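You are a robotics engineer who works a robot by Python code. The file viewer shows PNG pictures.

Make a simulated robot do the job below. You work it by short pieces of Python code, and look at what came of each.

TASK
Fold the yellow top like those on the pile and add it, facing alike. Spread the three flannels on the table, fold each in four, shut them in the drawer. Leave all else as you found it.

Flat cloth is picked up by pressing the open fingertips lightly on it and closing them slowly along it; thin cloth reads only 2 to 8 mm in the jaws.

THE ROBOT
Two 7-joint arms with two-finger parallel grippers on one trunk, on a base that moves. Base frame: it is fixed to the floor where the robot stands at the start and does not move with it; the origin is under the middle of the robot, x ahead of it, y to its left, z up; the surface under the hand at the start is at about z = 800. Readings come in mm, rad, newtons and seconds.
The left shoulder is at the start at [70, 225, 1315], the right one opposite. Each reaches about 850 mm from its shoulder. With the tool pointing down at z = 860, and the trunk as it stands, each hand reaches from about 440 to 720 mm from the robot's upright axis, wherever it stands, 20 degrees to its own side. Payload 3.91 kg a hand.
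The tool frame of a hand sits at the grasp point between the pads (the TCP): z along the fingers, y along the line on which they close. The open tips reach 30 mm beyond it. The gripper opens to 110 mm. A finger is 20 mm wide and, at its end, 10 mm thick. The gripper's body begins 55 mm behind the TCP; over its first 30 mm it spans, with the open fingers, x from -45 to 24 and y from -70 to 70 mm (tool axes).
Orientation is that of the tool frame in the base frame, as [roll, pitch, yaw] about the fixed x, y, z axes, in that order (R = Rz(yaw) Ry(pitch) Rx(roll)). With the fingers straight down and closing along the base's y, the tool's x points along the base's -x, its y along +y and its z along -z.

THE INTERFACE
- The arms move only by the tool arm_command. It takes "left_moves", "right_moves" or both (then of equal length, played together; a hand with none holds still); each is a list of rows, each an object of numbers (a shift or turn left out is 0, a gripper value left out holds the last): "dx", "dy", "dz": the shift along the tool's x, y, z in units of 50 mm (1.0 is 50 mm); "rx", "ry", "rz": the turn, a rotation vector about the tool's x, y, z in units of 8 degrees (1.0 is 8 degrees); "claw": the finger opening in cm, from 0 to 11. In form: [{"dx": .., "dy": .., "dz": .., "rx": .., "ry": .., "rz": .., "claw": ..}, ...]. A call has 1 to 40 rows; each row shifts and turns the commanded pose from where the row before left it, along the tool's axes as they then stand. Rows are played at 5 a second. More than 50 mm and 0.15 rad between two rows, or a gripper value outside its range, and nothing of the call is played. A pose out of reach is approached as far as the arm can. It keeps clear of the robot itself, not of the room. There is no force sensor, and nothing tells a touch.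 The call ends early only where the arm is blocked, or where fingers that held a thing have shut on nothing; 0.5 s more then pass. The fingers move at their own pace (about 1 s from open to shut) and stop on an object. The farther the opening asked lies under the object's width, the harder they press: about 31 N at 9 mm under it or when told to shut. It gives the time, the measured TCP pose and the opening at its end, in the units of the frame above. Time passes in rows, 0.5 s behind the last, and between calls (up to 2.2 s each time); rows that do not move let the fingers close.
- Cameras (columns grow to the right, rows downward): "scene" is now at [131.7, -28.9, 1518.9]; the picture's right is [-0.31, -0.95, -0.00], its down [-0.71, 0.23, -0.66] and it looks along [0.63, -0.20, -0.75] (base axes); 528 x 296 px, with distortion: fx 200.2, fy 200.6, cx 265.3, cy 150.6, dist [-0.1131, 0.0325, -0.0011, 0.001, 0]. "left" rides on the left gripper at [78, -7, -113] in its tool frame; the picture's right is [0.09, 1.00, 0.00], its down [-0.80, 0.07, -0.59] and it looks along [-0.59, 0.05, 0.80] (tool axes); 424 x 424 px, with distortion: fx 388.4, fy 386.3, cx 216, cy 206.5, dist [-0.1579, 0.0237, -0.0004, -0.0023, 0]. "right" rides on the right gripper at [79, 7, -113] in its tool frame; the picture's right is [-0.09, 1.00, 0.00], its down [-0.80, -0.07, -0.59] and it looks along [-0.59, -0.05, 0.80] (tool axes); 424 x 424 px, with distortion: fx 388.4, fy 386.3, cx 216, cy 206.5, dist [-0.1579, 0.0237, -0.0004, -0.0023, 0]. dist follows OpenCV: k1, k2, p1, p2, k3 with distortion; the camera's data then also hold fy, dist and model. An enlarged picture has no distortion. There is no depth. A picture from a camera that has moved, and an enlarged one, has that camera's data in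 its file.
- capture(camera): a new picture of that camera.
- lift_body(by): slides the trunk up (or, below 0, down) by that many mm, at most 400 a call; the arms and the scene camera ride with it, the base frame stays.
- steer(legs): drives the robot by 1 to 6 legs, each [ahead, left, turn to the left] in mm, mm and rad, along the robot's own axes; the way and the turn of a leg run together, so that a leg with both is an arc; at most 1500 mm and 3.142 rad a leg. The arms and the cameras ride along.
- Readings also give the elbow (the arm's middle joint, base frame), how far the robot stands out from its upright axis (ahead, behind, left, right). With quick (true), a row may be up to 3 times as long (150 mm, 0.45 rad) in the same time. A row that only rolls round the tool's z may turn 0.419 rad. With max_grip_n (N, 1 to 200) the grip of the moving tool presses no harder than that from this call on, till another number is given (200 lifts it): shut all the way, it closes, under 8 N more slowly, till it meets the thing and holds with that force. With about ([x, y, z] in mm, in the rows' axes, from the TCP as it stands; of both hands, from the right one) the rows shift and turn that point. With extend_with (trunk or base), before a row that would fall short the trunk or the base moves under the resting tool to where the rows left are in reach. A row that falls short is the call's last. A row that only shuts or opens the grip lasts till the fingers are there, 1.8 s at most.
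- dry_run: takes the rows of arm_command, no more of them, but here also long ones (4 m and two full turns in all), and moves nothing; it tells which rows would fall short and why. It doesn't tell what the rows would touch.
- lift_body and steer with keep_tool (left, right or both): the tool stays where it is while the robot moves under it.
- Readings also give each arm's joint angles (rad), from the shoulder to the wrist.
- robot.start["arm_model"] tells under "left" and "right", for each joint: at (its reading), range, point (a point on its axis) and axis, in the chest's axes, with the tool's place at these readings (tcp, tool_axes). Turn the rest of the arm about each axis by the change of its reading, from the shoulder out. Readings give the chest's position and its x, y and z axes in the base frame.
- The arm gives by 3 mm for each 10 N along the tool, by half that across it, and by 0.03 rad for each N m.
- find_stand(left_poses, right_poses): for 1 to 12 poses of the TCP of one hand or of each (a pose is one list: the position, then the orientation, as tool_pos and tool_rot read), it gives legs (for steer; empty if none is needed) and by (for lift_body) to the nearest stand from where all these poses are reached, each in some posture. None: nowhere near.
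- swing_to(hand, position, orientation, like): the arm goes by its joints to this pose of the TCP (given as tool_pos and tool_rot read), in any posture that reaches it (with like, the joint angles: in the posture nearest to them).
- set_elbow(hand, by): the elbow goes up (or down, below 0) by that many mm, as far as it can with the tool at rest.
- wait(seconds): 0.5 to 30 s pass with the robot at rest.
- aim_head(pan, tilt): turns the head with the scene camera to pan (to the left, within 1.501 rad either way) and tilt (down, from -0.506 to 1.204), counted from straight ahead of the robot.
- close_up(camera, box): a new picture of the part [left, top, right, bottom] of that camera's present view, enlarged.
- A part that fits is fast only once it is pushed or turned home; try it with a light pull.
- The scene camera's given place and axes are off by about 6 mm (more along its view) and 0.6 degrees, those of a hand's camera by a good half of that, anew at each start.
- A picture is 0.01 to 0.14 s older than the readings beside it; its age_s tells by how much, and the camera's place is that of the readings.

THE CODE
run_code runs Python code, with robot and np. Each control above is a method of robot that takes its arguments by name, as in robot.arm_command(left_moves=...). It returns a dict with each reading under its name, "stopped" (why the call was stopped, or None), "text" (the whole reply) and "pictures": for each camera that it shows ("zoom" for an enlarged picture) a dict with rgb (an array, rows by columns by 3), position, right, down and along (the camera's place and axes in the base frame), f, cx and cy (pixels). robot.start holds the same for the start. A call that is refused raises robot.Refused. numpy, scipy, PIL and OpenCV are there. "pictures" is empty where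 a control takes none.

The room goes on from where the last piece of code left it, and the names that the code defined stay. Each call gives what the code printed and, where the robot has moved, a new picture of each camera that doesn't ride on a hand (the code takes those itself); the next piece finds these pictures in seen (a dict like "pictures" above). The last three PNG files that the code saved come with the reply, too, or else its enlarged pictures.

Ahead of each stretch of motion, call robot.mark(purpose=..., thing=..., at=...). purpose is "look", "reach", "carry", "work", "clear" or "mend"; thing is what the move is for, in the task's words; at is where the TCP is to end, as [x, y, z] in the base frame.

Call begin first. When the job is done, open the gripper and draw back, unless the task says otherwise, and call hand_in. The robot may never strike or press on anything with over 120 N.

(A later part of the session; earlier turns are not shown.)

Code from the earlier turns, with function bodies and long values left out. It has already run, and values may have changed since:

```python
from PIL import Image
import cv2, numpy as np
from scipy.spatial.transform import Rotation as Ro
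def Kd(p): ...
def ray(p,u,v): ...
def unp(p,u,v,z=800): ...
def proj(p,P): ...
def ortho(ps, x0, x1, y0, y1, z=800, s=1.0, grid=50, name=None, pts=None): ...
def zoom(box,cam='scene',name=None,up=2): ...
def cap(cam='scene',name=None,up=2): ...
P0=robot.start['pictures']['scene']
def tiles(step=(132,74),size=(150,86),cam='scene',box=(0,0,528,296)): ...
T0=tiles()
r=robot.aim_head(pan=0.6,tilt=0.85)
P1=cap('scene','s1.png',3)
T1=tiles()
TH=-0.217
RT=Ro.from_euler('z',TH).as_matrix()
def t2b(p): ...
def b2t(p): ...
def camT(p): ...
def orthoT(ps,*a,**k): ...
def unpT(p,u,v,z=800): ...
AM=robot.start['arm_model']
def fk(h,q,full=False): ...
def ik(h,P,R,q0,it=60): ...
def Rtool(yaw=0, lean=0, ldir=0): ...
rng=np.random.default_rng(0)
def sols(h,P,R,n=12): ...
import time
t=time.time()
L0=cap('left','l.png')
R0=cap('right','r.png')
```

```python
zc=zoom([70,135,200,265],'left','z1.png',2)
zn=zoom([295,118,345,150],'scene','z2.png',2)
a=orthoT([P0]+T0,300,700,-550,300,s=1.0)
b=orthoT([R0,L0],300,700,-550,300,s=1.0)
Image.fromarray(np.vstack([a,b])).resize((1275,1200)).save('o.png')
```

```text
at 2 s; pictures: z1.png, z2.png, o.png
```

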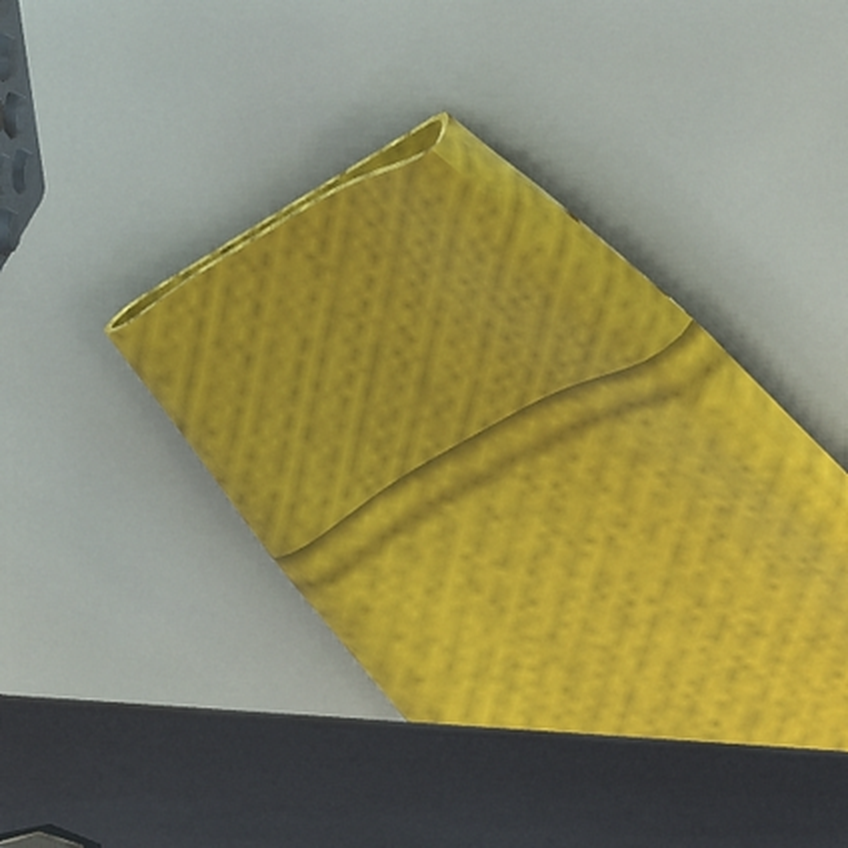

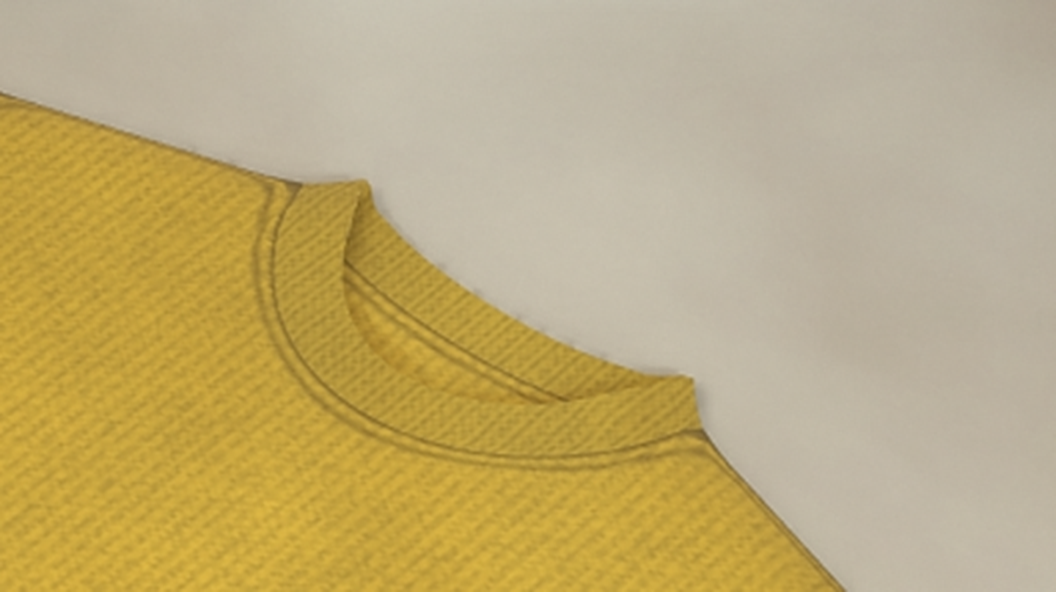

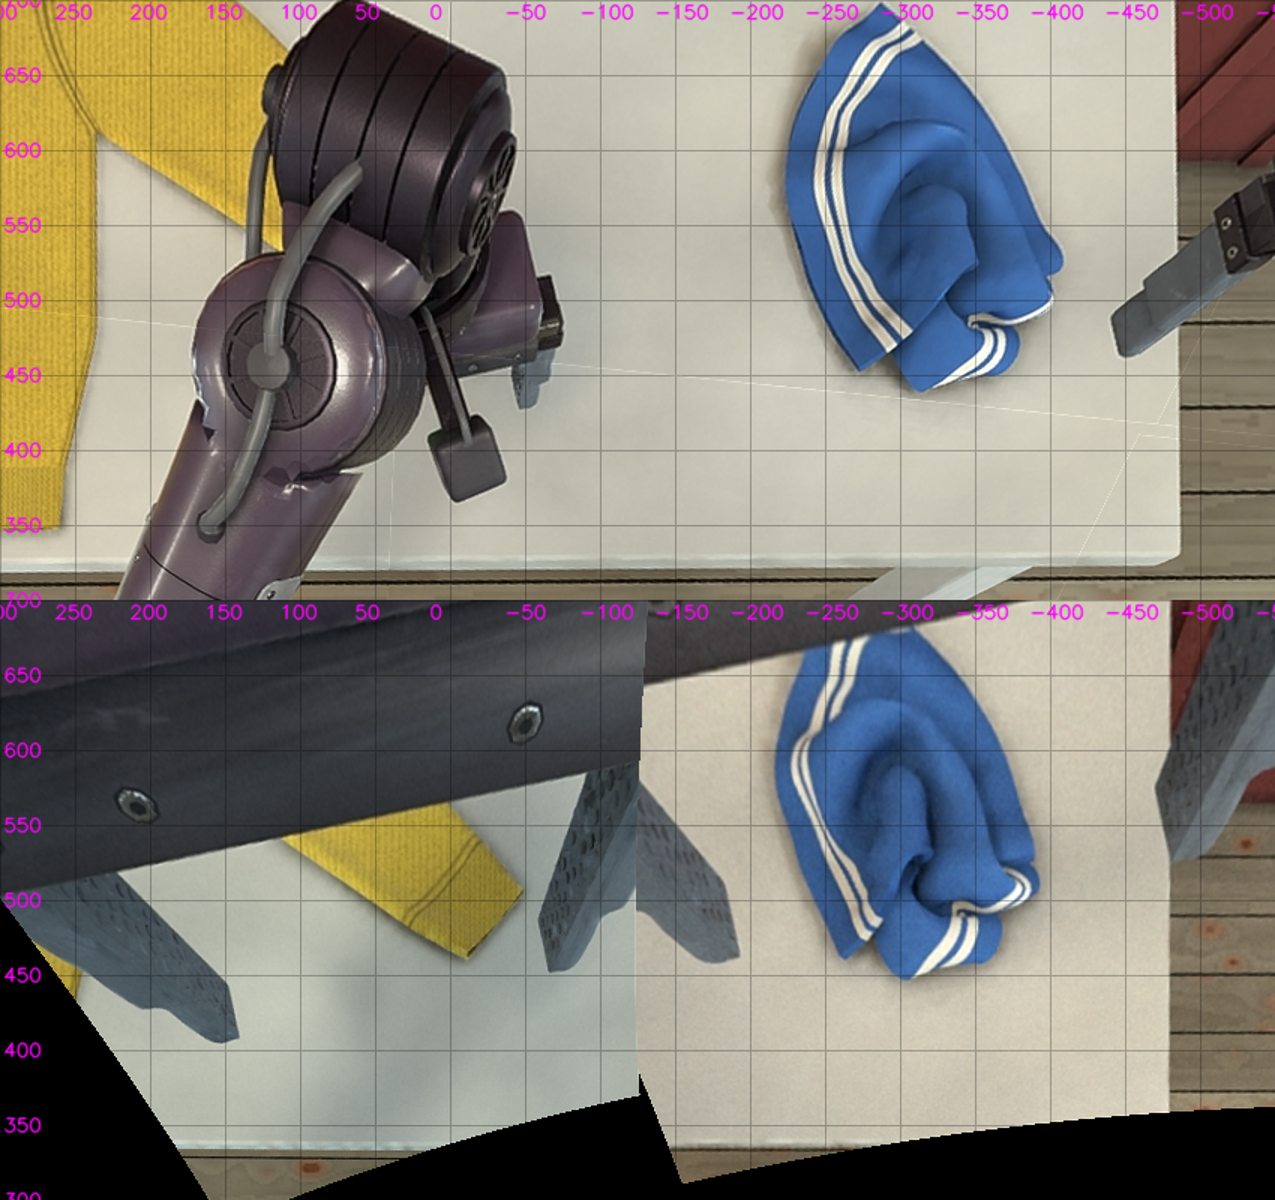

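```python
from scipy.spatial.transform import Slerp
from scipy.interpolate import PchipInterpolator, CubicSpline
S=dict(r)
CL={'left':110.,'right':110.}
def upd(r,quiet=False):
    global S
    if 'left_tool_pos' in r: S=dict(r)
    if not quiet: show()
    return r
def pose(h):
    return b2t(S[h+'_tool_pos']),RT.T@Ro.from_euler('xyz',S[h+'_tool_rot']).as_matrix()
def base():
    x,y,a=S['robot x, y, heading'];p=b2t([x,y,0]);return np.array([p[0],p[1],np.degrees(a-TH)])
def show():
    print('t',S['t'],'stopped',S['stopped'],'base(T)',base(),'chest z',S['chest position'][2],'out',S['stands out'])
    for h in('left','right'):
        P,R=pose(h);print(' ',h,'P',P,'z-axis',np.round(R[:,2],2).tolist(),'open',S[h+'_opening'],'q',np.round(S[h+'_joint angles'],2).tolist(),'elb',b2t(S[h+'_elbow']))
def torows(P0,R0,path):
    rows=[]
    for P,R,c in path:
        d=R0.T@(np.asarray(P,float)-P0)/50;w=Ro.from_matrix(R0.T@R).as_rotvec()/np.radians(8)
        row=dict(dx=float(d[0]),dy=float(d[1]),dz=float(d[2]),rx=float(w[0]),ry=float(w[1]),rz=float(w[2]))
        if c is not None: row['claw']=float(np.clip(c,0,110))/10
        rows.append(row);P0=np.asarray(P,float);R0=R
    return rows
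def rel2T(p,b=None):
    b=base() if b is None else b
    Rz=Ro.from_euler('z',b[2],degrees=True).as_matrix();return Rz@np.array([p[0],p[1],0.])+[b[0],b[1],p[2]]
def Rrel(R,b=None):
    b=base() if b is None else b
    return Ro.from_euler('z',b[2],degrees=True).as_matrix()@R
show()
def dry(h,wps):
    P,R=pose(h);r=robot.dry_run(**{h+'_moves':torows(P,R,[(a,b,None) for a,b in wps])});return r
r_=dry('left',[(rel2T([400,450,950]),Rrel(Rtool(-50))),(rel2T([365,450,830]),Rrel(Rtool(-50,20,-50))),(rel2T([350,200,1000]),Rrel(Rtool(-90))),(rel2T([315,-58,850]),Rrel(Rtool(-130,20,40)))])
print(r_)
```

```text
t 1.6 stopped None base(T) [ 1.8  0.5 12.6] chest z 1314.5 out [420.0, 260.0, 280.0, 570.0]
  left P [374.7  29.6 965.2] z-axis [-0.0, 0.0, -1.0] open 110.0 q [0.16, -0.09, -0.78, 1.83, 0.11, -2.01, 0.68] elb [  88.3  207.9 1023. ]
  right P [ 376.8 -346.9 1073.6] z-axis [-0.0, 0.0, -1.0] open 110.0 q [0.34, 2.12, -0.57, 2.3, -1.09, 0.26, 2.12] elb [ 140.8 -466.6 1459. ]
{'stopped': None, 'text': 'left hand would fall short: row 1, 2, 3, 4 (row 1: joint 6 at its end (1 is at the shoulder); short by 446.0 mm and 0.785 rad; another posture of the arm reaches the last pose; with extend_with the robot looks for a place from which the rows are in reach)', 'left hand would fall short': 'row 1, 2, 3, 4 (row 1: joint 6 at its end (1 is at the shoulder); short by 446.0 mm and 0.785 rad; another posture of the arm reaches the last pose; with extend_with the robot looks for a place from which the rows are in reach)', 'pictures': {}}
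at 2 s; pictures: scene
```

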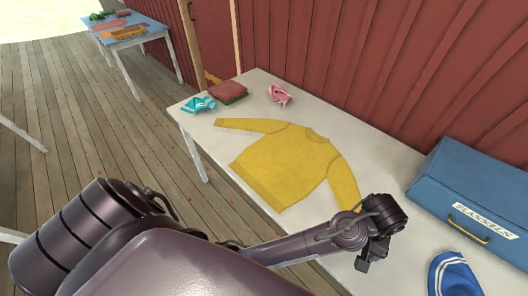

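```python
def ok(h,wps):
    t=dry(h,wps)['text'];return t
print(ok('right',[(rel2T([400,-400,830]),Rrel(Rtool(0)))]))
import re
for x in(680,640,600,500,400,300,250,200):
    row=[]
    for y in(200,100,0,-100,-200,-300,-450,-600):
        t=ok('right',[(rel2T([x,y,900]),Rrel(Rtool(20))),(rel2T([x,y,830]),Rrel(Rtool(20)))])
        if 'fall short' in t and 'would fall short:' in t:
            m=re.search(r'\(row \d+: (.{0,22}).*?short by ([\d.]+)',t);row.append((m.group(1)[:14]+'/'+m.group(2)) if m else t[:20])
        else: row.append('ok')
    print(x,row)
```

```text
every row is in reach
680 ['joint 1, 2 at /446.0', 'joint 1, 2 at /368.0', 'joint 1, 2 at /297.0', 'joint 1, 2 at /236.0', 'joint 1, 2 at /187.0', 'joint 1, 2 at /153.0', 'joint 1, 2 at /140.0', 'joint 1, 2 at /173.0']
640 ['joint 1, 2 at /427.0', 'joint 1, 2 at /347.0', 'joint 1, 2 at /273.0', 'joint 1, 2 at /208.0', 'joint 1, 2 at /157.0', 'joint 1, 2 at /121.0', 'joint 1, 2 at /107.0', 'joint 1, 2 at /142.0']
600 ['joint 1, 2 at /409.0', 'joint 1, 2 at /327.0', 'joint 1, 2 at /251.0', 'joint 1, 2 at /183.0', 'joint 1, 2 at /128.0', 'joint 1, 2 at /91.0', 'joint 1, 2 at /76.0', 'joint 1 at its/114.0']
500 ['joint 1, 2 at /375.0', 'joint 1, 2 at /287.0', 'joint 1, 2 at /205.0', 'joint 1, 2 at /130.0', 'joint 1, 2 at /67.0', 'joint 1, 2 at /24.0', 'joint 1, 2 at /8.0', 'ok']
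400 ['the arm would /358.0', 'joint 1, 2 at /263.0', 'joint 1, 2 at /176.0', 'joint 1, 2 at /96.0', 'joint 1, 2 at /27.0', 'ok', 'ok', 'ok']
300 ['joint 1, 7 at /368.0', 'joint 1, 2, 7 /256.0', 'joint 1, 2 at /168.0', 'joint 1, 2 at /85.0', 'ok', 'ok', 'ok', 'ok']
250 ['joint 1, 4 at /483.0', 'joint 1, 7 at /277.0', 'joint 1, 2, 7 /171.0', 'the arm would /14.0', 'ok', 'ok', 'ok', 'ok']
200 ['joint 4, 5 at /524.0', 'joint 4, 5 at /429.0', 'joint 4, 5 at /335.0', 'joint 4, 5 at /236.0', 'ok', 'ok', 'ok', 'ok']
at 2 s; pictures: scene
```

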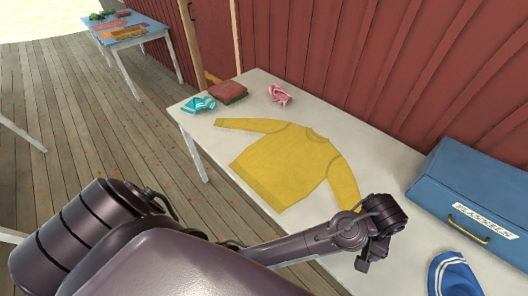

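```python
def margin(h,q):
    rg=np.array(AM[h]['range']);return np.min(np.minimum(q-rg[:,0],rg[:,1]-q))
def ikopt(h,P,R,q0,n=12,step=0.15):
    # IK, then climb in the null space away from the limits
    rg=np.array(AM[h]['range']);P=np.asarray(P,float)
    q,o=ik(h,P,R,q0,40)
    if not o: return q,False
    cost=lambda q:np.sum(np.exp(-4*(q-rg[:,0]))+np.exp(-4*(rg[:,1]-q)))
    for k in range(n):
        p,r,pts,axs=fk(h,q,True);J=np.vstack([np.cross(axs,p-pts).T/300,axs.T]);nv=np.linalg.svd(J)[2][-1]
        g=4*(np.exp(-4*(q-rg[:,0]))-np.exp(-4*(rg[:,1]-q)));s=np.sign(g@nv)
        q2,o=ik(h,P,R,np.clip(q+s*step*nv,rg[:,0],rg[:,1]),10)
        if o and cost(q2)<cost(q): q=q2
        else:
            step/=2
            if step<0.03: break
    return q,True
def fams(h,P,R,n=20):
    out=[]
    for m,q in sols(h,P,R,n):
        q,o=ikopt(h,P,R,q,40,0.25)
        if all(np.abs(q-b).max()>0.25 for b in out): out.append(q)
    out.sort(key=lambda q:-margin(h,q));return out
for P in([630,100,-485],[550,0,-485],[500,200,-485],[400,0,-485],[380,450,-485],[300,100,-485],[260,-100,-485],[400,150,-250],[550,150,-250]):
    print(P)
    for q in fams('left',P,Rtool(0),24):
        print('   %.2f'%margin('left',q),np.round(q,2).tolist(),fk('left',q,True)[2][3])
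```

```text
[630, 100, -485]
   0.28 [0.83, -0.12, -0.2, 0.48, -0.27, -1.31, 0.48] [ 299.9  187.8 -185.9]
[550, 0, -485]
   0.24 [0.63, -0.16, -0.39, 0.79, -0.7, -1.4, 1.1] [ 257.2  171.9 -226.1]
   0.22 [1.24, -0.18, -1.94, 0.52, -1.13, 0.09, 2.35] [ 340.3  155.3 -102.1]
[500, 200, -485]
   0.40 [1.28, 0.56, -1.88, 1.29, -1.06, -0.11, 2.31] [318.8 370.9 -80.6]
   0.39 [0.18, -0.01, -0.08, 1.44, 0.09, -1.62, -0.01] [ 140.4  222.9 -291.6]
[400, 0, -485]
   0.37 [0.07, -0.04, -0.64, 1.55, 0.18, -1.63, 0.46] [ 103.8  204.5 -297.6]
   0.00 [1.66, -0.17, -2.54, 1.52, -0.59, 0.14, -3.0] [361.  166.4  10.7]
[380, 450, -485]
   0.51 [1.02, 1.29, -1.64, 1.53, -0.96, -0.13, 1.78] [153.9 510.1 -56.2]
   0.36 [0.01, 0.04, 0.51, 1.61, 0.42, -1.64, -0.94] [  86.8  249.3 -299.3]
   0.18 [1.17, -0.21, 1.82, 1.48, 1.2, -0.36, -2.82] [ 339.1  184.2 -120. ]
   0.02 [1.68, 0.17, 2.55, 1.6, 0.57, 0.09, 2.96] [360.5 290.1  17.2]
[300, 100, -485]
   0.40 [-0.3, 0.23, -0.59, 1.98, 0.39, -1.61, 0.23] [  -4.8  284.1 -286.6]
   0.20 [1.01, 0.59, -1.75, 1.89, -1.22, -0.59, 2.8] [ 285.7  378.9 -140.4]
[260, -100, -485]
   0.37 [0.01, 0.01, -1.07, 1.64, 0.14, -1.64, 0.93] [  79.1  211.5 -300.1]
   0.11 [1.38, -0.3, -2.2, 1.54, -0.99, -0.16, -2.87] [342.  124.9 -64.1]
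[400, 150, -250]
   0.07 [2.03, 0.68, -2.06, 2.09, -1.24, 0.22, 2.93] [290.3 402.4  99.7]
   0.03 [-0.98, 2.53, 0.93, 2.11, -1.1, 0.27, 2.97] [284.4 387.9 132. ]
[550, 150, -250]
   0.27 [1.96, 0.39, -2.15, 1.43, -1.2, 0.41, 2.58] [333.5 327.5  96.7]
at 2 s; pictures: none, as the robot has not moved
```

```python
robot.mark(purpose='look',thing='yellow top',at=[372,-52,965])
upd(robot.aim_head(pan=0.0,tilt=1.15))
P2=cap('scene','s1.png',3)
print(P2['position'],P2['along'])
for poses in ([[*t2b([765,590,830]),3.14,0,3.14+TH]],):
    print(robot.find_stand(left_poses=[list(map(float,p)) for p in poses],right_poses=[[*map(float,t2b([375,560,830])),3.14,0,3.14+TH]]))
```

```text
t 3.0 stopped None base(T) [ 1.8  0.5 12.6] chest z 1314.5 out [420.0, 260.0, 280.0, 570.0]
  left P [374.7  29.6 965.3] z-axis [-0.0, 0.0, -1.0] open 110.0 q [0.16, -0.09, -0.78, 1.83, 0.11, -2.01, 0.68] elb [  88.3  207.9 1023. ]
  right P [ 376.7 -346.8 1073.6] z-axis [-0.0, 0.0, -1.0] open 110.0 q [0.34, 2.12, -0.57, 2.3, -1.09, 0.26, 2.12] elb [ 140.8 -466.6 1459. ]
[ 115.4   -3.3 1496.9] [ 0.4  0.  -0.9]
{'stopped': None, 'text': 'legs: [[450.0, 375.0, 0.0], [0.0, 0.0, -0.262]]\nby: 0.0', 'legs': [[450.0, 375.0, 0.0], [0.0, 0.0, -0.262]], 'by': 0.0, 'pictures': {}}
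at 3 s; pictures: scene, s1.png
```

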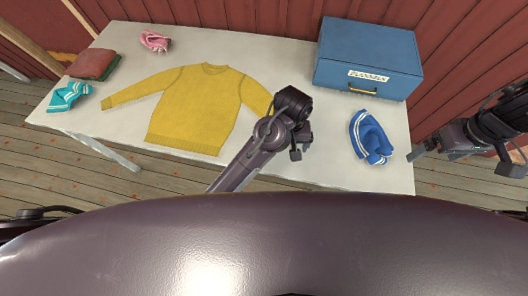

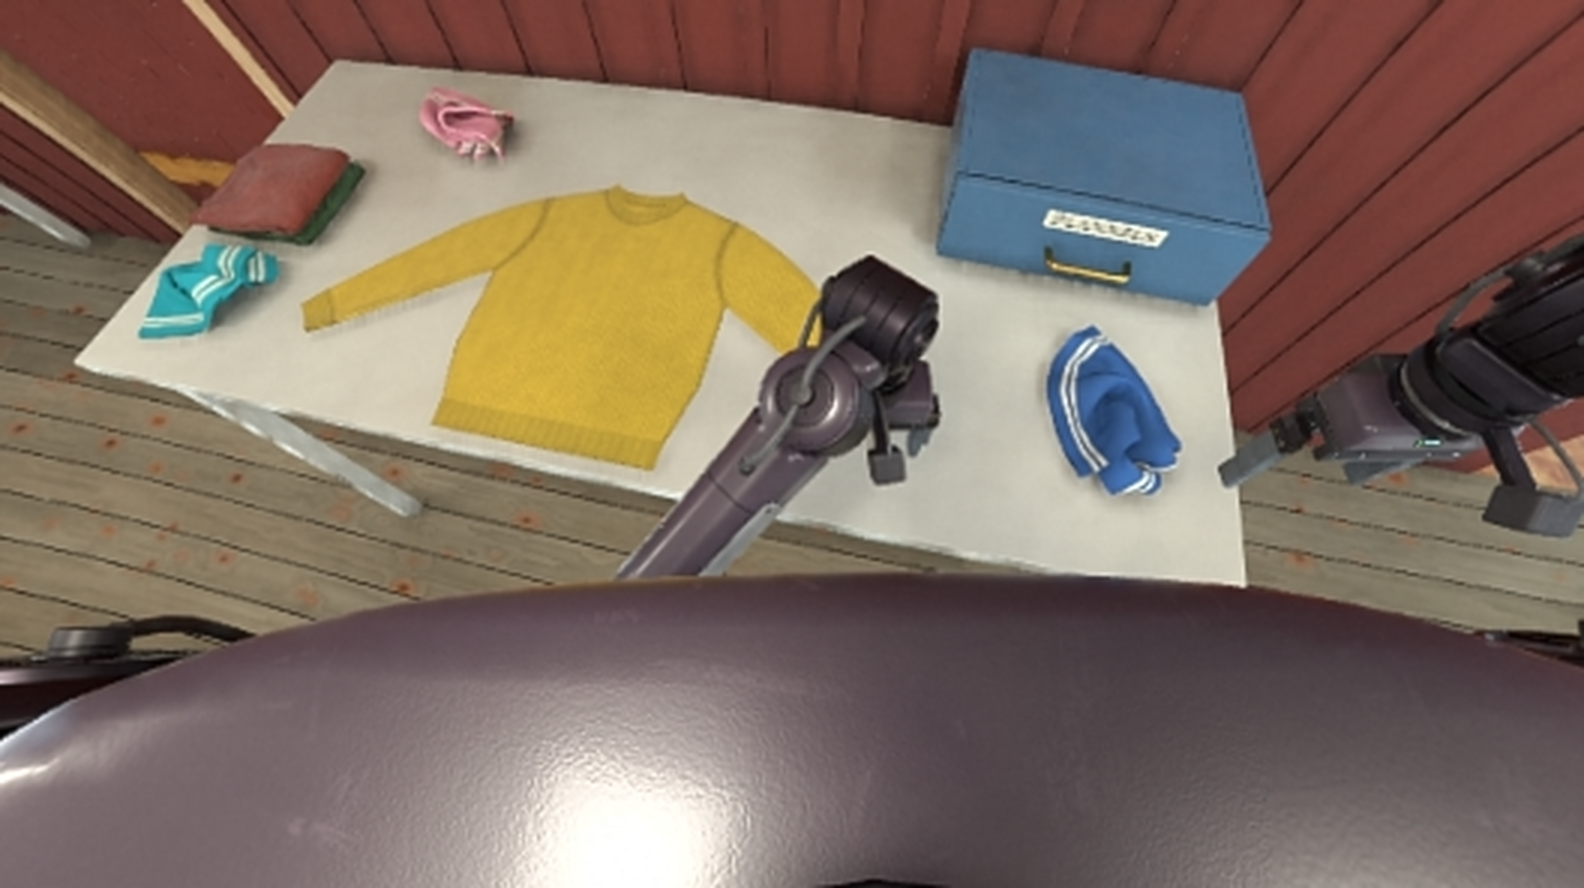

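```python
def segd(a,b,c,d):
    s=np.linspace(0,1,7)[:,None];A=a+(b-a)*s;B=c+(d-c)*s
    return np.min(np.linalg.norm(A[:,None]-B[None],axis=-1))
def caps(h,q):
    P,R,pts,_=fk(h,q,True);cam=P+R@np.array([79,0,-113.])
    return [(pts[1],pts[3],55),(pts[3],pts[4],48),(pts[4],pts[5],55),(pts[5],P-R[:,2]*80,50),(P-R[:,2]*70+R[:,1]*45,P-R[:,2]*70-R[:,1]*45,35),(cam,cam,25)]
def armgap(ql,qr):
    return min(segd(a,b,c,d)-r1-r2 for a,b,r1 in caps('left',ql) for c,d,r2 in caps('right',qr))
def T2rel(P,R,b,cz=1314.5):
    Rz=Ro.from_euler('z',b[2],degrees=True).as_matrix()
    return Rz.T@(np.array(P,float)-[b[0],b[1],cz]),Rz.T@R
QD={'left':np.array([0.3,0.15,-0.3,1.3,0.1,-1.6,0.2]),'right':np.array([0.3,0.15,0.3,1.3,-0.1,-1.6,-0.2])}
print(fk('right',QD['right']),fk('left',QD['left']))
def evalstand(b,Lp,Rp,cz=1314.5):
    ms=[];gs=[];ql=QD['left'];qr=QD['right']
    for (pl,rl),(pr,rr) in zip(Lp,Rp):
        ql,o1=ikopt('left',*T2rel(pl,rl,b,cz),ql,5);qr,o2=ikopt('right',*T2rel(pr,rr,b,cz),qr,5)
        if not(o1 and o2): return None
        ms.append(min(margin('left',ql),margin('right',qr)));gs.append(armgap(ql,qr))
    return min(ms),min(gs),ql,qr
F=[([745,256,830],Rtool(0,10,0)),([745,320,900],Rtool(0,10,0)),([745,390,845],Rtool(0,10,0))]
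N=[([385,271,830],Rtool(0)),([385,320,885],Rtool(0)),([385,375,845],Rtool(0))]
for role,(Lp,Rp) in (('far=right',(N,F)),('far=left',(F,N))):
    print(role)
    for hd in(-30,-15,0,15,30,45):
        row=[]
        for v in(0,100,200,300,400,500,600):
            e=evalstand([110,v,hd],Lp,Rp);row.append('   --    ' if e is None else '%.2f/%4d'%e[:2])
        print('%4d'%hd,*row,sep=' | ')
```

```text
(array([ 519.3, -395. , -463.1]), array([[-1. ,  0. ,  0. ],
       [ 0. ,  1. , -0.1],
       [-0. , -0.1, -1. ]])) (array([ 526.6,  233.5, -488.2]), array([[-1. , -0.1,  0. ],
       [-0.1,  1. ,  0.2],
       [-0. ,  0.2, -1. ]]))
far=right
 -30 |    --     |    --     |    --     |    --     |    --     |    --     |    --    
 -15 |    --     |    --     |    --     |    --     |    --     |    --     |    --    
   0 |    --     |    --     |    --     |    --     | 0.21/   9 | 0.02/ -49 |    --    
  15 |    --     |    --     |    --     | 0.21/  46 | 0.17/ -19 |    --     |    --    
  30 |    --     |    --     | 0.21/  87 | 0.21/  24 | 0.04/ -53 |    --     |    --    
  45 |    --     | 0.21/ 119 | 0.22/  66 | 0.16/ -11 |    --     |    --     |    --    
far=left
 -30 |    --     |    --     |    --     | 0.19/  -9 | 0.21/  73 |    --     |    --    
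 -15 |    --     |    --     | 0.05/ -46 | 0.21/  27 | 0.10/  98 |    --     |    --    
   0 |    --     |    --     | 0.20/ -10 |    --     |    --     |    --     |    --    
  15 |    --     |    --     |    --     |    --     |    --     |    --     |    --    
  30 |    --     |    --     |    --     |    --     |    --     |    --     |    --    
  45 |    --     |    --     |    --     |    --     |    --     |    --     |    --
at 3 s; pictures: none, as the robot has not moved
```

```python
QD['right']=QD['left'].copy()
T2=tiles(box=(0,0,528,222))
views={'P0':[P0]+T0,'P1':[P1]+T1,'P2':[P2]+T2}
ims={k:orthoT(v,300,1120,-550,1250,s=1.0,grid=0) for k,v in views.items()}
ims['L0']=orthoT([L0],300,1120,-550,1250,s=1.0,grid=0);ims['R0']=orthoT([R0],300,1120,-550,1250,s=1.0,grid=0)
def match(a,b,u,v,w=32,sr=22):
    r0=int(1120-u);c0=int(1250-v)
    g=lambda im:cv2.GaussianBlur(im.astype(np.float32),(0,0),1.2)
    A=g(ims[a])[r0-w:r0+w,c0-w:c0+w];B=g(ims[b])[max(0,r0-w-sr):r0+w+sr,c0-w-sr:c0+w+sr]
    if A.shape[:2]!=(2*w,2*w) or A.min()<=1: return None
    m=cv2.matchTemplate(B,A,cv2.TM_CCOEFF_NORMED);_,s,_,l=cv2.minMaxLoc(m)
    return u-(l[1]+max(0,r0-w-sr)-(r0-w)),v-(l[0]-sr),s
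feats=[(357,583),(357,262),(622,608),(622,237),(825,480),(825,368),(480,875),(780,585),(780,262),(1070,1195)]
M=[]
for u,v in feats:
    for b in('P0','P2'):
        m=match('P1',b,u,v)
        if m and m[2]>0.9: M.append(('P1',(u,v),b,m[:2]));print((u,v),b,m)
Image.fromarray(np.vstack([orthoT(views['P2'],300,1120,-550,1250,s=0.85)])).save('o.png')
```

```text
(357, 583) P0 (348, 583, 0.9874281287193298)
(357, 583) P2 (351, 583, 0.9941024780273438)
(357, 262) P0 (348, 261, 0.9869512915611267)
(357, 262) P2 (350, 261, 0.9948338866233826)
(622, 608) P0 (613, 607, 0.9851645827293396)
(622, 608) P2 (615, 607, 0.9797295928001404)
(622, 237) P0 (611, 235, 0.9922163486480713)
(622, 237) P2 (614, 236, 0.9936317205429077)
(825, 480) P0 (814, 478, 0.9961971044540405)
(825, 480) P2 (817, 478, 0.9975875616073608)
(825, 368) P0 (814, 366, 0.9971505999565125)
(825, 368) P2 (816, 366, 0.9956579208374023)
(480, 875) P0 (471, 877, 0.9921738505363464)
(480, 875) P2 (474, 876, 0.994387149810791)
(780, 585) P0 (770, 584, 0.9970343112945557)
(780, 585) P2 (773, 583, 0.9959487915039062)
(780, 262) P0 (769, 260, 0.9981828927993774)
(780, 262) P2 (771, 260, 0.9972489476203918)
(1070, 1195) P0 (1064, 1196, 0.990790843963623)
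(1070, 1195) P2 (1065, 1194, 0.990368664264679)
at 3 s; pictures: o.png
```

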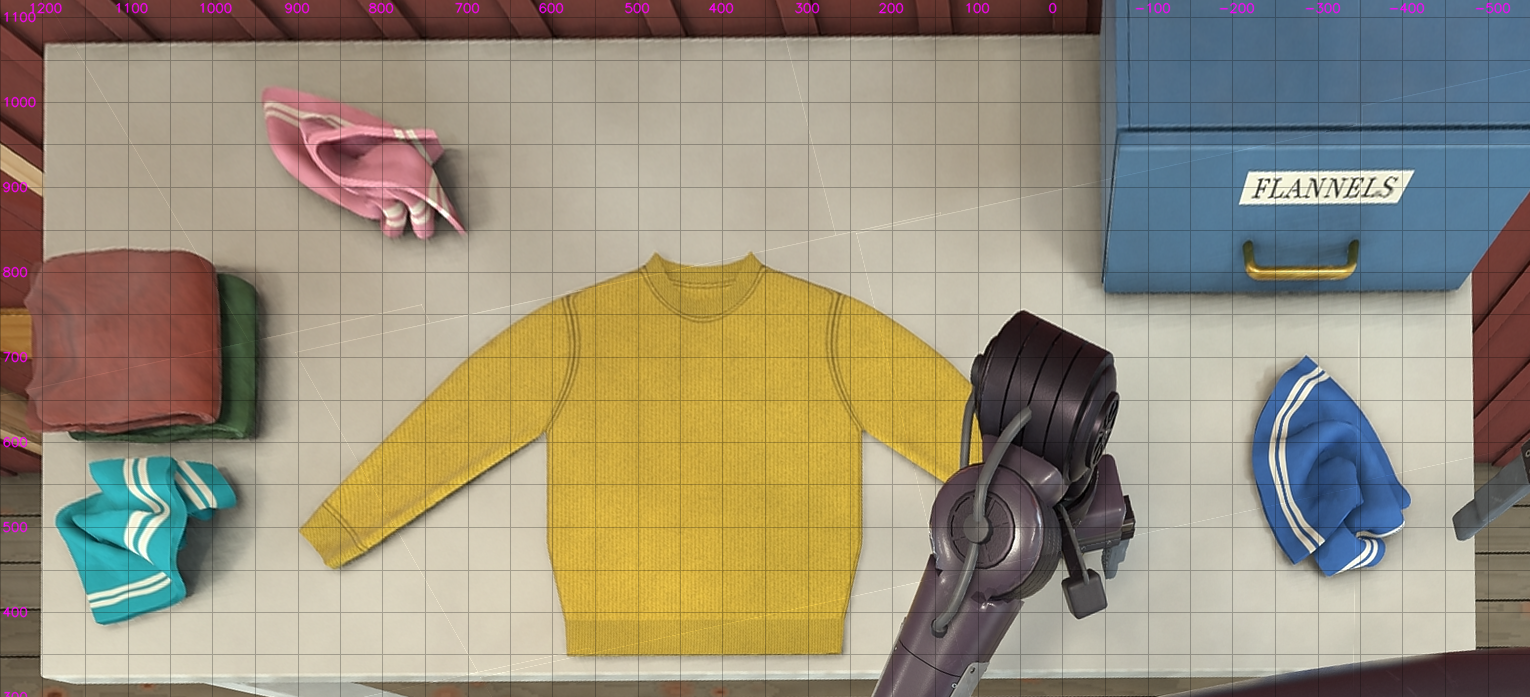

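```python
from scipy.optimize import least_squares
def corr(p,x):
    q=dict(p);A=np.array([p['right'],p['down'],p['along']]).T
    A2=A@Ro.from_rotvec(np.radians(x[3:6])).as_matrix()
    q['position']=np.array(p['position'])+A@x[:3];q['right'],q['down'],q['along']=A2.T;return q
base_p={'P0':P0,'P1':P1,'P2':P2}
def reproj(k,uv,x,z):
    p=base_p[k];A=np.array([p['right'],p['down'],p['along']]).T
    d=A.T@(t2b([uv[0],uv[1],800])-p['position']);q=corr(p,x)
    r=np.array([q['right'],q['down'],q['along']]).T@d
    return b2t(q['position']+r*(z-q['position'][2])/r[2])[:2]
# edge measurements
def edge(im,u=None,v=None,rng_=None):
    g=im.astype(float).sum(2)
    if u is not None:
        s=g[int(1120-u)-8:int(1120-u)+8,int(1250-rng_[1]):int(1250-rng_[0])].mean(0);return rng_[1]-np.argmax(np.abs(np.diff(s)))-.5
    s=g[int(1120-rng_[1]):int(1120-rng_[0]),int(1250-v)-8:int(1250-v)+8].mean(1);return rng_[1]-np.argmax(np.abs(np.diff(s)))-.5
print('front',[(k,v,edge(ims[k],v=v,rng_=(310,350))) for k,v in(('L0',100),('P0',220),('P0',-100),('P0',-400),('P2',220),('P1',220),('P1',800),('P2',800),('R0',-150))])
print('right',[(k,edge(ims[k],u=420,rng_=(-500,-460))) for k in('R0','P0','P2')])
```

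```text
front [('L0', 100, np.float64(327.5)), ('P0', 220, np.float64(319.5)), ('P0', -100, np.float64(311.5)), ('P0', -400, np.float64(313.5)), ('P2', 220, np.float64(321.5)), ('P1', 220, np.float64(328.5)), ('P1', 800, np.float64(323.5)), ('P2', 800, np.float64(318.5)), ('R0', -150, np.float64(335.5))]
right [('R0', np.float64(-479.5)), ('P0', np.float64(-485.5)), ('P2', np.float64(-484.5))]
at 3 s; pictures: none, as the robot has not moved
```

```python
def res(y):
    x=y[:6];z=y[6];out=[]
    for a,pa,b,pb in M: out+=list((reproj(a,pa,x,z)-reproj(b,pb,x,z))/1.0)
    # hand camera anchors (at z=800): right table edge, cuff symmetric line
    out.append((reproj('P0',(420,-485.5),x,z)[1]-(-479.5+ (z-800)*0.3))/3)
    out.append((reproj('P0',(319.5,220),x,z)[0]-(327.5-(z-800)*0.1))/3)
    out.append((reproj('P1',(480,876),x,z)[0]-(484-(z-800)*0.65))/3)
    out+=list(x[:3]/np.array([5,5,8]))+list(x[3:]/0.45)+[(z-800)/3]
    return np.array(out)
sol=least_squares(res,np.r_[np.zeros(6),800]);XC=sol.x[:6];print(np.round(sol.x,2),np.round(sol.fun,1))
def fix(p): return corr(p,XC)
ZT=800.
orthoT([fix(p) for p in views['P2']],300,1120,-550,1250,z=803,s=0.85,name='o.png')
for k,uv in(('P1',(622,237)),('P1',(622,608)),('P1',(357,583)),('P1',(357,262)),('P1',(480,876)),('P1',(830,480))): print(uv,reproj(k,uv,XC,803))
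```

```text
[ -8.8   2.2  -1.1   0.4   0.1   0.3 799.1] [-0.1 -0.  -0.5 -0.3 -0.7 -0.3  0.2  0.1  0.   0.1  0.1  0.   0.6  0.2  0.1 -0.1  0.8 -0.1 -0.3  0.3  0.2 -0.2  0.3  0.4  0.8 -0.2 -0.1 -0.2  0.5 -0.6 -0.6
  0.5 -0.1 -0.1  0.2  0.6 -0.5  0.5 -1.2  1.   0.6 -0.9 -0.9 -1.8  0.4 -0.1  0.9  0.2  0.7 -0.3]
(622, 237) [616.6 243.5]
(622, 608) [620.2 616.1]
(357, 583) [354.1 591.5]
(357, 262) [351.8 269.6]
(480, 876) [479.9 887. ]
(830, 480) [827.9 486.6]
at 3 s; pictures: o.png
```

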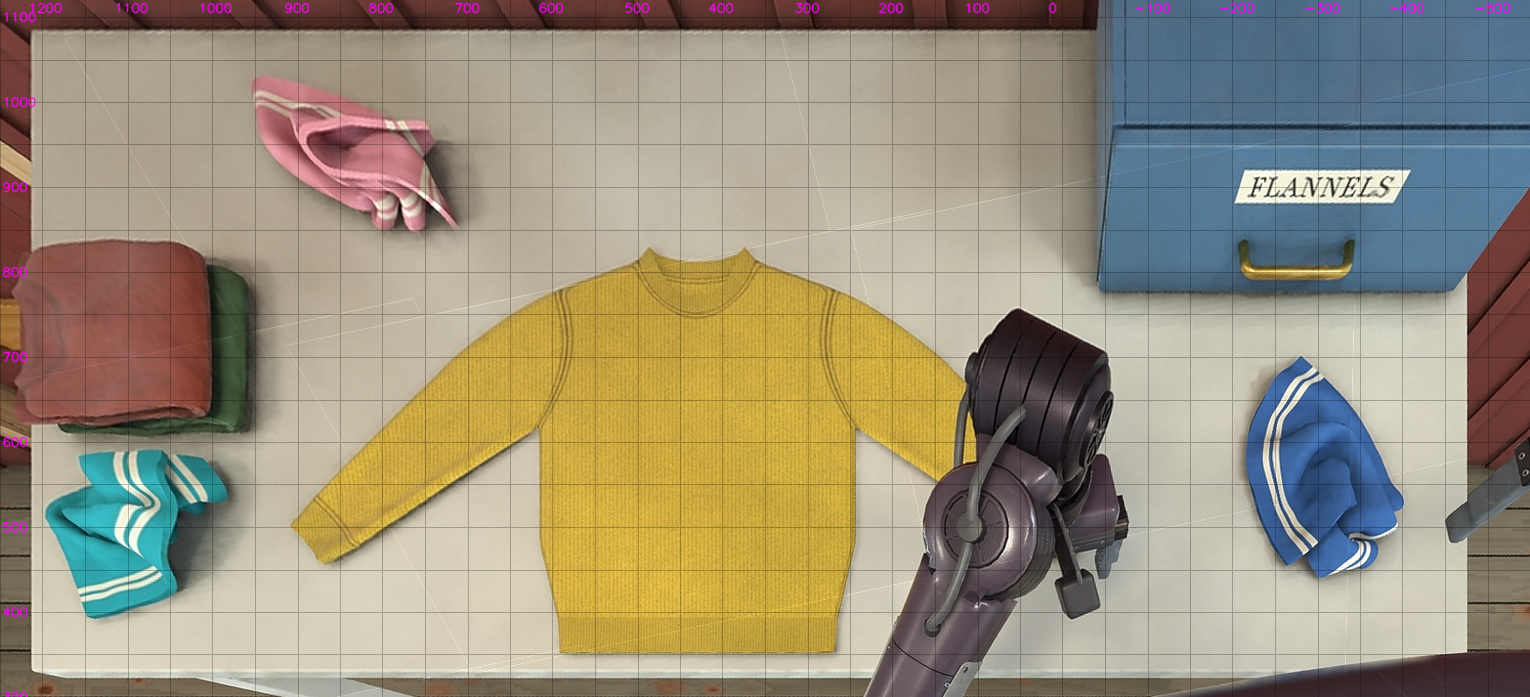

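```python
def plan(L=None,R=None,v=200.,w=0.65,ease=True,start=None,minrows=1):
    """L,R: lists of (P,R,claw) waypoints in the table frame; smooth path -> per-row poses"""
    W={h:x for h,x in(('left',L),('right',R)) if x}
    n=max(len(x) for x in W.values());K={}
    for h,x in W.items():
        assert len(x)==n
        P0,R0=(start[h] if start else pose(h))[:2];c0=start[h][2] if start else CL[h]
        ps=[np.array(P0,float)];rs=[R0];cs=[c0]
        for p,r,c in x:
            ps.append(ps[-1] if p is None else np.array(p,float));rs.append(rs[-1] if r is None else r);cs.append(cs[-1] if c is None else c)
        K[h]=(np.array(ps),Ro.from_matrix(np.array(rs)),np.array(cs,float))
    dt=np.zeros(n)
    for h,(ps,rs,cs) in K.items():
        dt=np.maximum(dt,np.linalg.norm(np.diff(ps,axis=0),axis=1)/v)
        dt=np.maximum(dt,(rs[:-1].inv()*rs[1:]).magnitude()/w)
    dt=np.maximum(dt,0.05);T=np.r_[0,np.cumsum(dt)]
    N=max(minrows,int(np.ceil(T[-1]*5+(1.5 if ease else 0))))
    while True:
        if ease and N>=3:
            wt=np.ones(N);wt[0]=0.5;wt[-1]=0.35
            if N>4: wt[-2]=0.75
        else: wt=np.ones(N)
        ts=np.minimum(np.cumsum(wt)/wt.sum()*T[-1],T[-1]);out={};good=True
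        for h,(ps,rs,cs) in K.items():
            pp=PchipInterpolator(T,ps)(ts) if n>1 else ps[0]+np.outer(ts/T[-1],ps[1]-ps[0])
            rr=Slerp(T,rs)(ts);cc=np.interp(ts,T,cs)
            st=np.linalg.norm(np.diff(np.vstack([ps[:1],pp]),axis=0),axis=1).max()
            ra=Ro.concatenate([rs[0],rr]);sa=(ra[:-1].inv()*ra[1:]).magnitude().max()
            if st>49 or sa>0.147: good=False
            out[h]=[(pp[i],rr[i].as_matrix(),cc[i]) for i in range(N)]
        if good: return out
        N+=1
def cat(*pl):
    return {h:sum((p[h] for p in pl),[]) for h in pl[0]}
def last(pl): return {h:x[-1] for h,x in pl.items()}
def rowsof(pl,start=None):
    kw={}
    for h,x in pl.items():
        P0,R0=start[h][:2] if start and h in start else pose(h)
        rows=torows(P0,R0,x);c=CL[h]
        for row,q in zip(rows,x):
            if q[2] is None or abs(q[2]-c)<1e-6: row.pop('claw',None)
            else: c=q[2]
        kw[h+'_moves']=rows
    return kw
def check(pl):
    n=len(next(iter(pl.values())));k=int(np.ceil(n/40));idx=sorted(set(list(range(k-1,n,k))+[n-1]))[-40:]
    kw=rowsof({h:[x[i] for i in idx] for h,x in pl.items()})
    return robot.dry_run(**kw)['text']
CMD={}
def play(pl,quiet=False,force=False,fromcmd=False,**kw):
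    n=len(next(iter(pl.values())))
    if not force:
        t=check(pl)
        if 'every row is in reach' not in t: print('NOT PLAYED:',t);return None
    for i in range(0,n,40):
        part={h:x[i:i+40] for h,x in pl.items()}
        r=robot.arm_command(**rowsof(part,CMD if (fromcmd or i>0) else None),**kw);upd(r,True)
        for h,x in part.items():
            CMD[h]=x[-1]
            if x[-1][2] is not None: CL[h]=x[-1][2]
        if r['stopped']: break
    if not quiet:
        show();print('  err',{h:pose(h)[0]-CMD[h][0] for h in pl},'rows',n)
    return r
def mark(purpose,thing,at): robot.mark(purpose=purpose,thing=thing,at=[float(a) for a in t2b(at)])
G=np.array([497,-13.5,831.])
pl=plan(L=[([470,-8,915],Rtool(-25),50),([G[0],G[1],862],Rtool(-38),38)])
st=last(pl)
pl2=plan(L=[(G,None,None)],start=st)
pl3=plan(L=[([510,20,900],Rtool(-30),0),([535,215,1030],Rtool(5),0),([470,430,910],Rtool(45),0),([440,465,845],Rtool(51),0)],start=last(pl2))
print(check(cat(pl,pl2,pl3)))
mark('reach','yellow top: right cuff',G)
r=play(pl)
Lc=cap('left','l.png')
orthoT(Lc,420,600,-110,90,z=803,s=4,grid=10,name='o.png',pts=[G])
```

```text
left hand would fall short: row 2, 3, 4, 5, 6, 7, 8, 9, 14, 15, 16, 17, 18, 19, 20, 21 (row 2: the arm would meet the robot's body; short by 17.0 mm and 0.087 rad; another posture of the arm reaches the last pose; with extend_with the robot looks for a place from which the rows are in reach)
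NOT PLAYED: left hand would fall short: row 2, 3, 4, 5, 6, 7, 8, 9 (row 2: the arm would meet the robot's body; short by 17.0 mm and 0.087 rad; another posture of the arm reaches the last pose; with extend_with the robot looks for a place from which the rows are in reach)
at 3 s; pictures: scene, l.png, o.png
```

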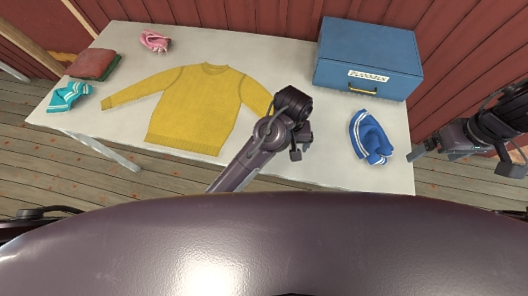

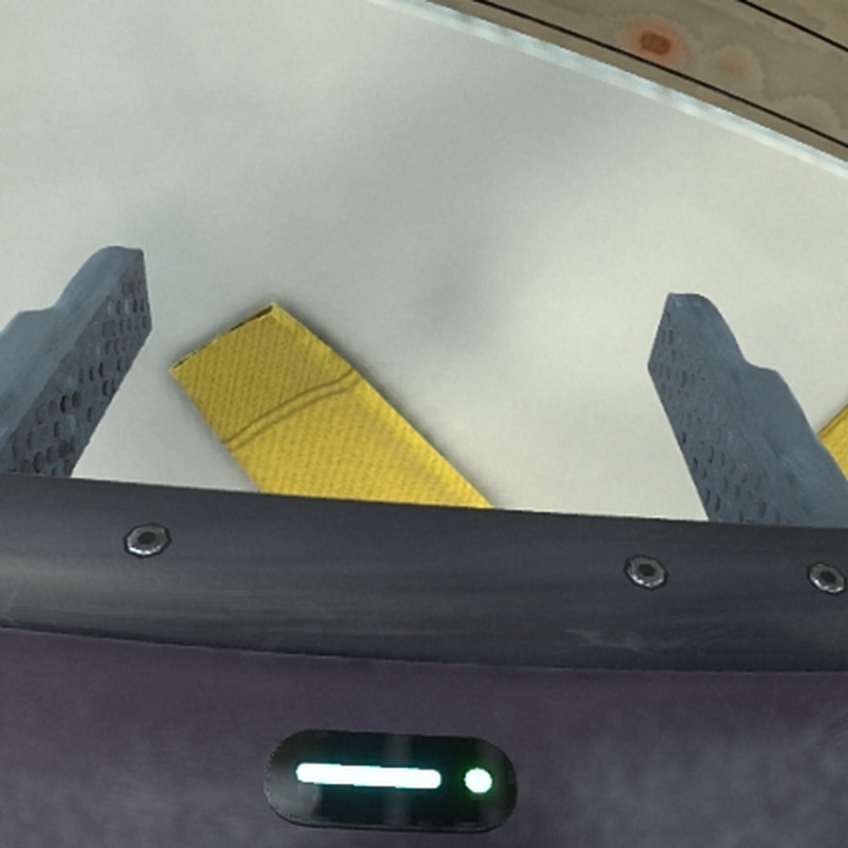

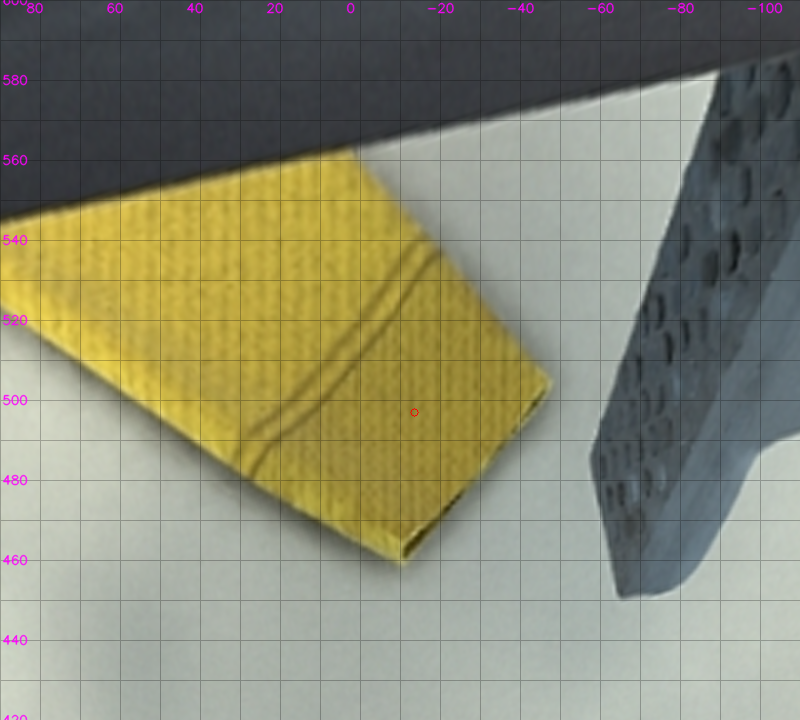

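```python
def short(t):
    if 'every row is in reach' in t: return 'ok'
    m=re.search(r'fall short: row ([\d, ]+) \(row \d+: (.*?); short by ([\d.]+)',t)
    return ('r%s %s/%s'%(m.group(1).split(',')[0],m.group(2).replace('the arm would meet','meets').replace("the robot's ",'').replace(' (1 is at the shoulder)','')[:26],m.group(3))) if m else t[:60]
for yaw in(-90,-60,-38,-10,12,50,90,142):
    print(yaw,short(ok('left',[([375,30,900],Rtool(12.4)),([497,-13,870],Rtool(12.4)),([497,-13,850],Rtool((yaw+12)/2)),([497,-13,831],Rtool(yaw))])))
print('map rel, yaw 0, z 830')
for x in(680,640,600,500,400,350,300,250):
    print(x,[short(ok('left',[([375,30,900],Rtool(12.4)),(rel2T([450,100,880]),Rrel(Rtool(0))),(rel2T([x,y,830]),Rrel(Rtool(0)))])) for y in(450,300,200,100,0,-100,-200)])
```

```text
-90 r2 meets body/100.0
-60 r2 meets body/100.0
-38 r2 meets body/100.0
-10 r2 meets body/100.0
12 r2 meets body/100.0
50 r2 meets body/100.0
90 r2 meets body/100.0
142 r2 meets body/100.0
map rel, yaw 0, z 830
680 ['r3 the arm is stretched/69.0', 'r3 the arm is stretched/25.0', 'r3 the arm is stretched/18.0', 'r3 the arm is stretched/28.0', 'r3 the arm is stretched/53.0', 'r3 meets body/212.0', 'r3 meets body/289.0']
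640 ['r3 the arm is stretched/25.0', 'ok', 'ok', 'ok', 'r3 the arm is stretched/18.0', 'r3 meets body/187.0', 'r3 meets body/266.0']
600 ['ok', 'ok', 'ok', 'ok', 'ok', 'r3 meets body/161.0', 'r3 meets body/244.0']
500 ['r3 meets body/324.0', 'ok', 'ok', 'ok', 'r3 meets body/15.0', 'r3 meets body/105.0', 'r3 meets body/198.0']
400 ['r3 meets body/324.0', 'ok', 'ok', 'ok', 'ok', 'r3 meets body/43.0', 'r3 meets body/160.0']
350 ['r3 meets body/333.0', 'ok', 'ok', 'ok', 'ok', 'ok', 'r3 meets body/136.0']
300 ['r3 meets body/348.0', 'r3 meets body/38.0', 'ok', 'ok', 'ok', 'ok', 'r3 meets body/106.0']
250 ['r3 meets body/350.0', 'r3 meets body/60.0', 'ok', 'ok', 'ok', 'ok', 'r3 meets body/73.0']
at 3 s; pictures: scene
```

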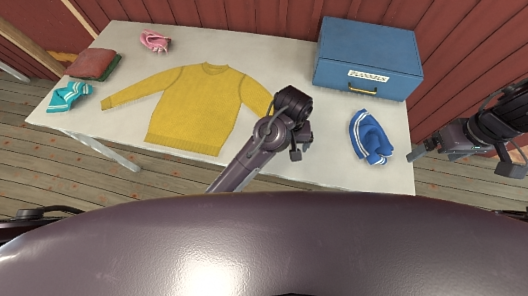

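```python
show()
def dryp(h,wps):
    pl=plan(**{('L' if h=='left' else 'R'):[(a,b,None) for a,b in wps]},v=240,w=0.73,ease=False)
    return short(check(pl))
for z in(830,760,700):
  print('z',z)
  for x in(640,570,500,400,300,250):
    print(x,[dryp('left',[(rel2T([390,-20,z+80]),Rrel(Rtool(0))),(rel2T([450,150,z+40]),Rrel(Rtool(0))),(rel2T([x,y,z]),Rrel(Rtool(0)))]) for y in(550,450,300,100,0,-100,-200)])
```

```text
t 3.0 stopped None base(T) [ 1.8  0.5 12.6] chest z 1314.5 out [420.0, 260.0, 280.0, 570.0]
  left P [374.7  29.6 965.3] z-axis [-0.0, 0.0, -1.0] open 110.0 q [0.16, -0.09, -0.78, 1.83, 0.11, -2.01, 0.68] elb [  88.3  207.9 1023. ]
  right P [ 376.7 -346.8 1073.6] z-axis [-0.0, 0.0, -1.0] open 110.0 q [0.34, 2.12, -0.57, 2.3, -1.09, 0.26, 2.12] elb [ 140.8 -466.6 1459. ]
z 830
640 ['r5 meets body/24.0', 'r6 meets body/33.0', 'r5 meets body/10.0', 'r6 meets body/19.0', 'r7 meets body/10.0', 'r7 meets body/9.0', 'r9 meets body/23.0']
570 ['r5 meets body/12.0', 'r5 meets body/12.0', 'r5 meets body/36.0', 'r5 meets body/23.0', 'r7 meets body/22.0', 'r8 meets body/9.0', 'r9 meets body/22.0']
500 ['r6 meets body/32.0', 'r5 meets body/22.0', 'r6 meets body/44.0', 'r5 meets body/22.0', 'r7 meets body/20.0', 'r8 meets body/19.0', 'r9 meets body/23.0']
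400 ['r6 meets body/33.0', 'r5 meets body/23.0', 'r5 meets body/11.0', 'r6 meets body/38.0', 'r7 meets body/11.0', 'r8 meets body/9.0', 'r9 meets body/25.0']
300 ['r7 meets body/34.0', 'r8 meets body/32.0', 'r12 meets body/10.0', 'r7 meets body/31.0', 'r7 meets body/22.0', 'r9 meets body/10.0', 'r9 meets body/25.0']
250 ['r8 meets body/32.0', 'r7 meets body/22.0', 'r7 meets body/32.0', 'r7 meets body/31.0', 'r9 meets body/11.0', 'r9 meets body/12.0', 'r30 meets body/14.0']
z 760
640 ['r17 joint 4 at its end/9.0', 'r17 the arm is stretched/29.0', 'r15 the arm is stretched/22.0', 'r15 the arm is stretched/29.0', 'r19 the arm is stretched/18.0', 'r23 meets body/39.0', 'r26 meets body/29.0']
570 ['r18 joint 4 at its end/20.0', 'ok', 'ok', 'ok', 'r18 meets body/36.0', 'r22 meets body/37.0', 'r25 meets body/27.0']
500 ['ok', 'ok', 'ok', 'ok', 'r17 meets body/33.0', 'r21 meets body/34.0', 'r25 meets body/26.0']
400 ['ok', 'ok', 'ok', 'ok', 'ok', 'r23 meets body/11.0', 'r26 meets body/11.0']
300 ['ok', 'ok', 'ok', 'ok', 'ok', 'ok', 'r30 meets body/27.0']
250 ['ok', 'ok', 'ok', 'ok', 'ok', 'ok', 'r33 meets body/40.0']
z 700
640 ['r19 the arm is stretched/36.0', 'r17 the arm is stretched/7.0', 'r16 the arm is stretched/24.0', 'r16 the arm is stretched/21.0', 'r20 the arm is stretched/21.0', 'r24 the arm is stretched/11.0', 'r28 the arm is stretched/21.0']
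570 ['r19 the arm is stretched/12.0', 'r18 the arm is stretched/17.0', 'ok', 'r15 the arm is stretched/7.0', 'r20 the arm is stretched/47.0', 'r24 meets body/36.0', 'r27 meets body/8.0']
500 ['r21 the arm is stretched/17.0', 'ok', 'ok', 'ok', 'r19 meets body/46.0', 'r23 meets body/11.0', 'r26 meets body/6.0']
400 ['ok', 'ok', 'ok', 'ok', 'ok', 'r25 meets body/43.0', 'r29 meets body/20.0']
300 ['ok', 'ok', 'ok', 'ok', 'ok', 'r29 meets body/20.0', 'r32 meets body/23.0']
250 ['ok', 'ok', 'ok', 'ok', 'ok', 'ok', 'r34 meets body/21.0']
at 3 s; pictures: scene
```

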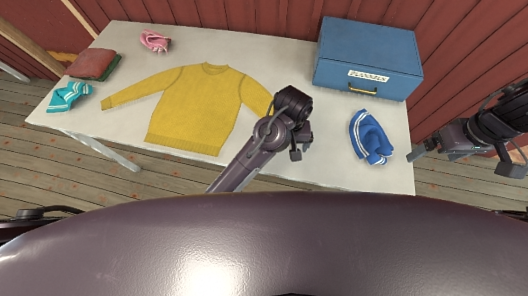

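```python
def toarg(P,R):
    return [float(a) for a in t2b(P)],[float(a) for a in Ro.from_matrix(RT@R).as_euler('xyz')]
Prel=np.array([330,-400,1000.]);Rr=Rtool(-55,25,-30)
q,o=ikopt('right',Prel-[0,0,1379.5],Rr,QD['right'],20);print(o,np.round(q,2).tolist(),fk('right',q,True)[2][3])
if o:
    mark('reach','yellow top: right cuff',G)
    upd(robot.lift_body(by=65),True)
    p_,o_=toarg(rel2T(Prel),Rrel(Rr))
    upd(robot.swing_to(hand='right',position=p_,orientation=o_,like=[float(a) for a in q]))
```

```text
True [-0.27, -0.3, 0.44, 2.26, 0.81, -1.39, -0.42] [   8.1 -142.2 -283. ]
Traceback (most recent call last):
  File "code17", line 10, in <module>
    upd(robot.swing_to(hand='right',position=p_,orientation=o_,like=[float(a) for a in q]))
        ~~~~~~~~~~~~~~^^^^^^^^^^^^^^^^^^^^^^^^^^^^^^^^^^^^^^^^^^^^^^^^^^^^^^^^^^^^^^^^^^^^
Refused: it found no way there; nothing moved
at 4 s; pictures: scene
```

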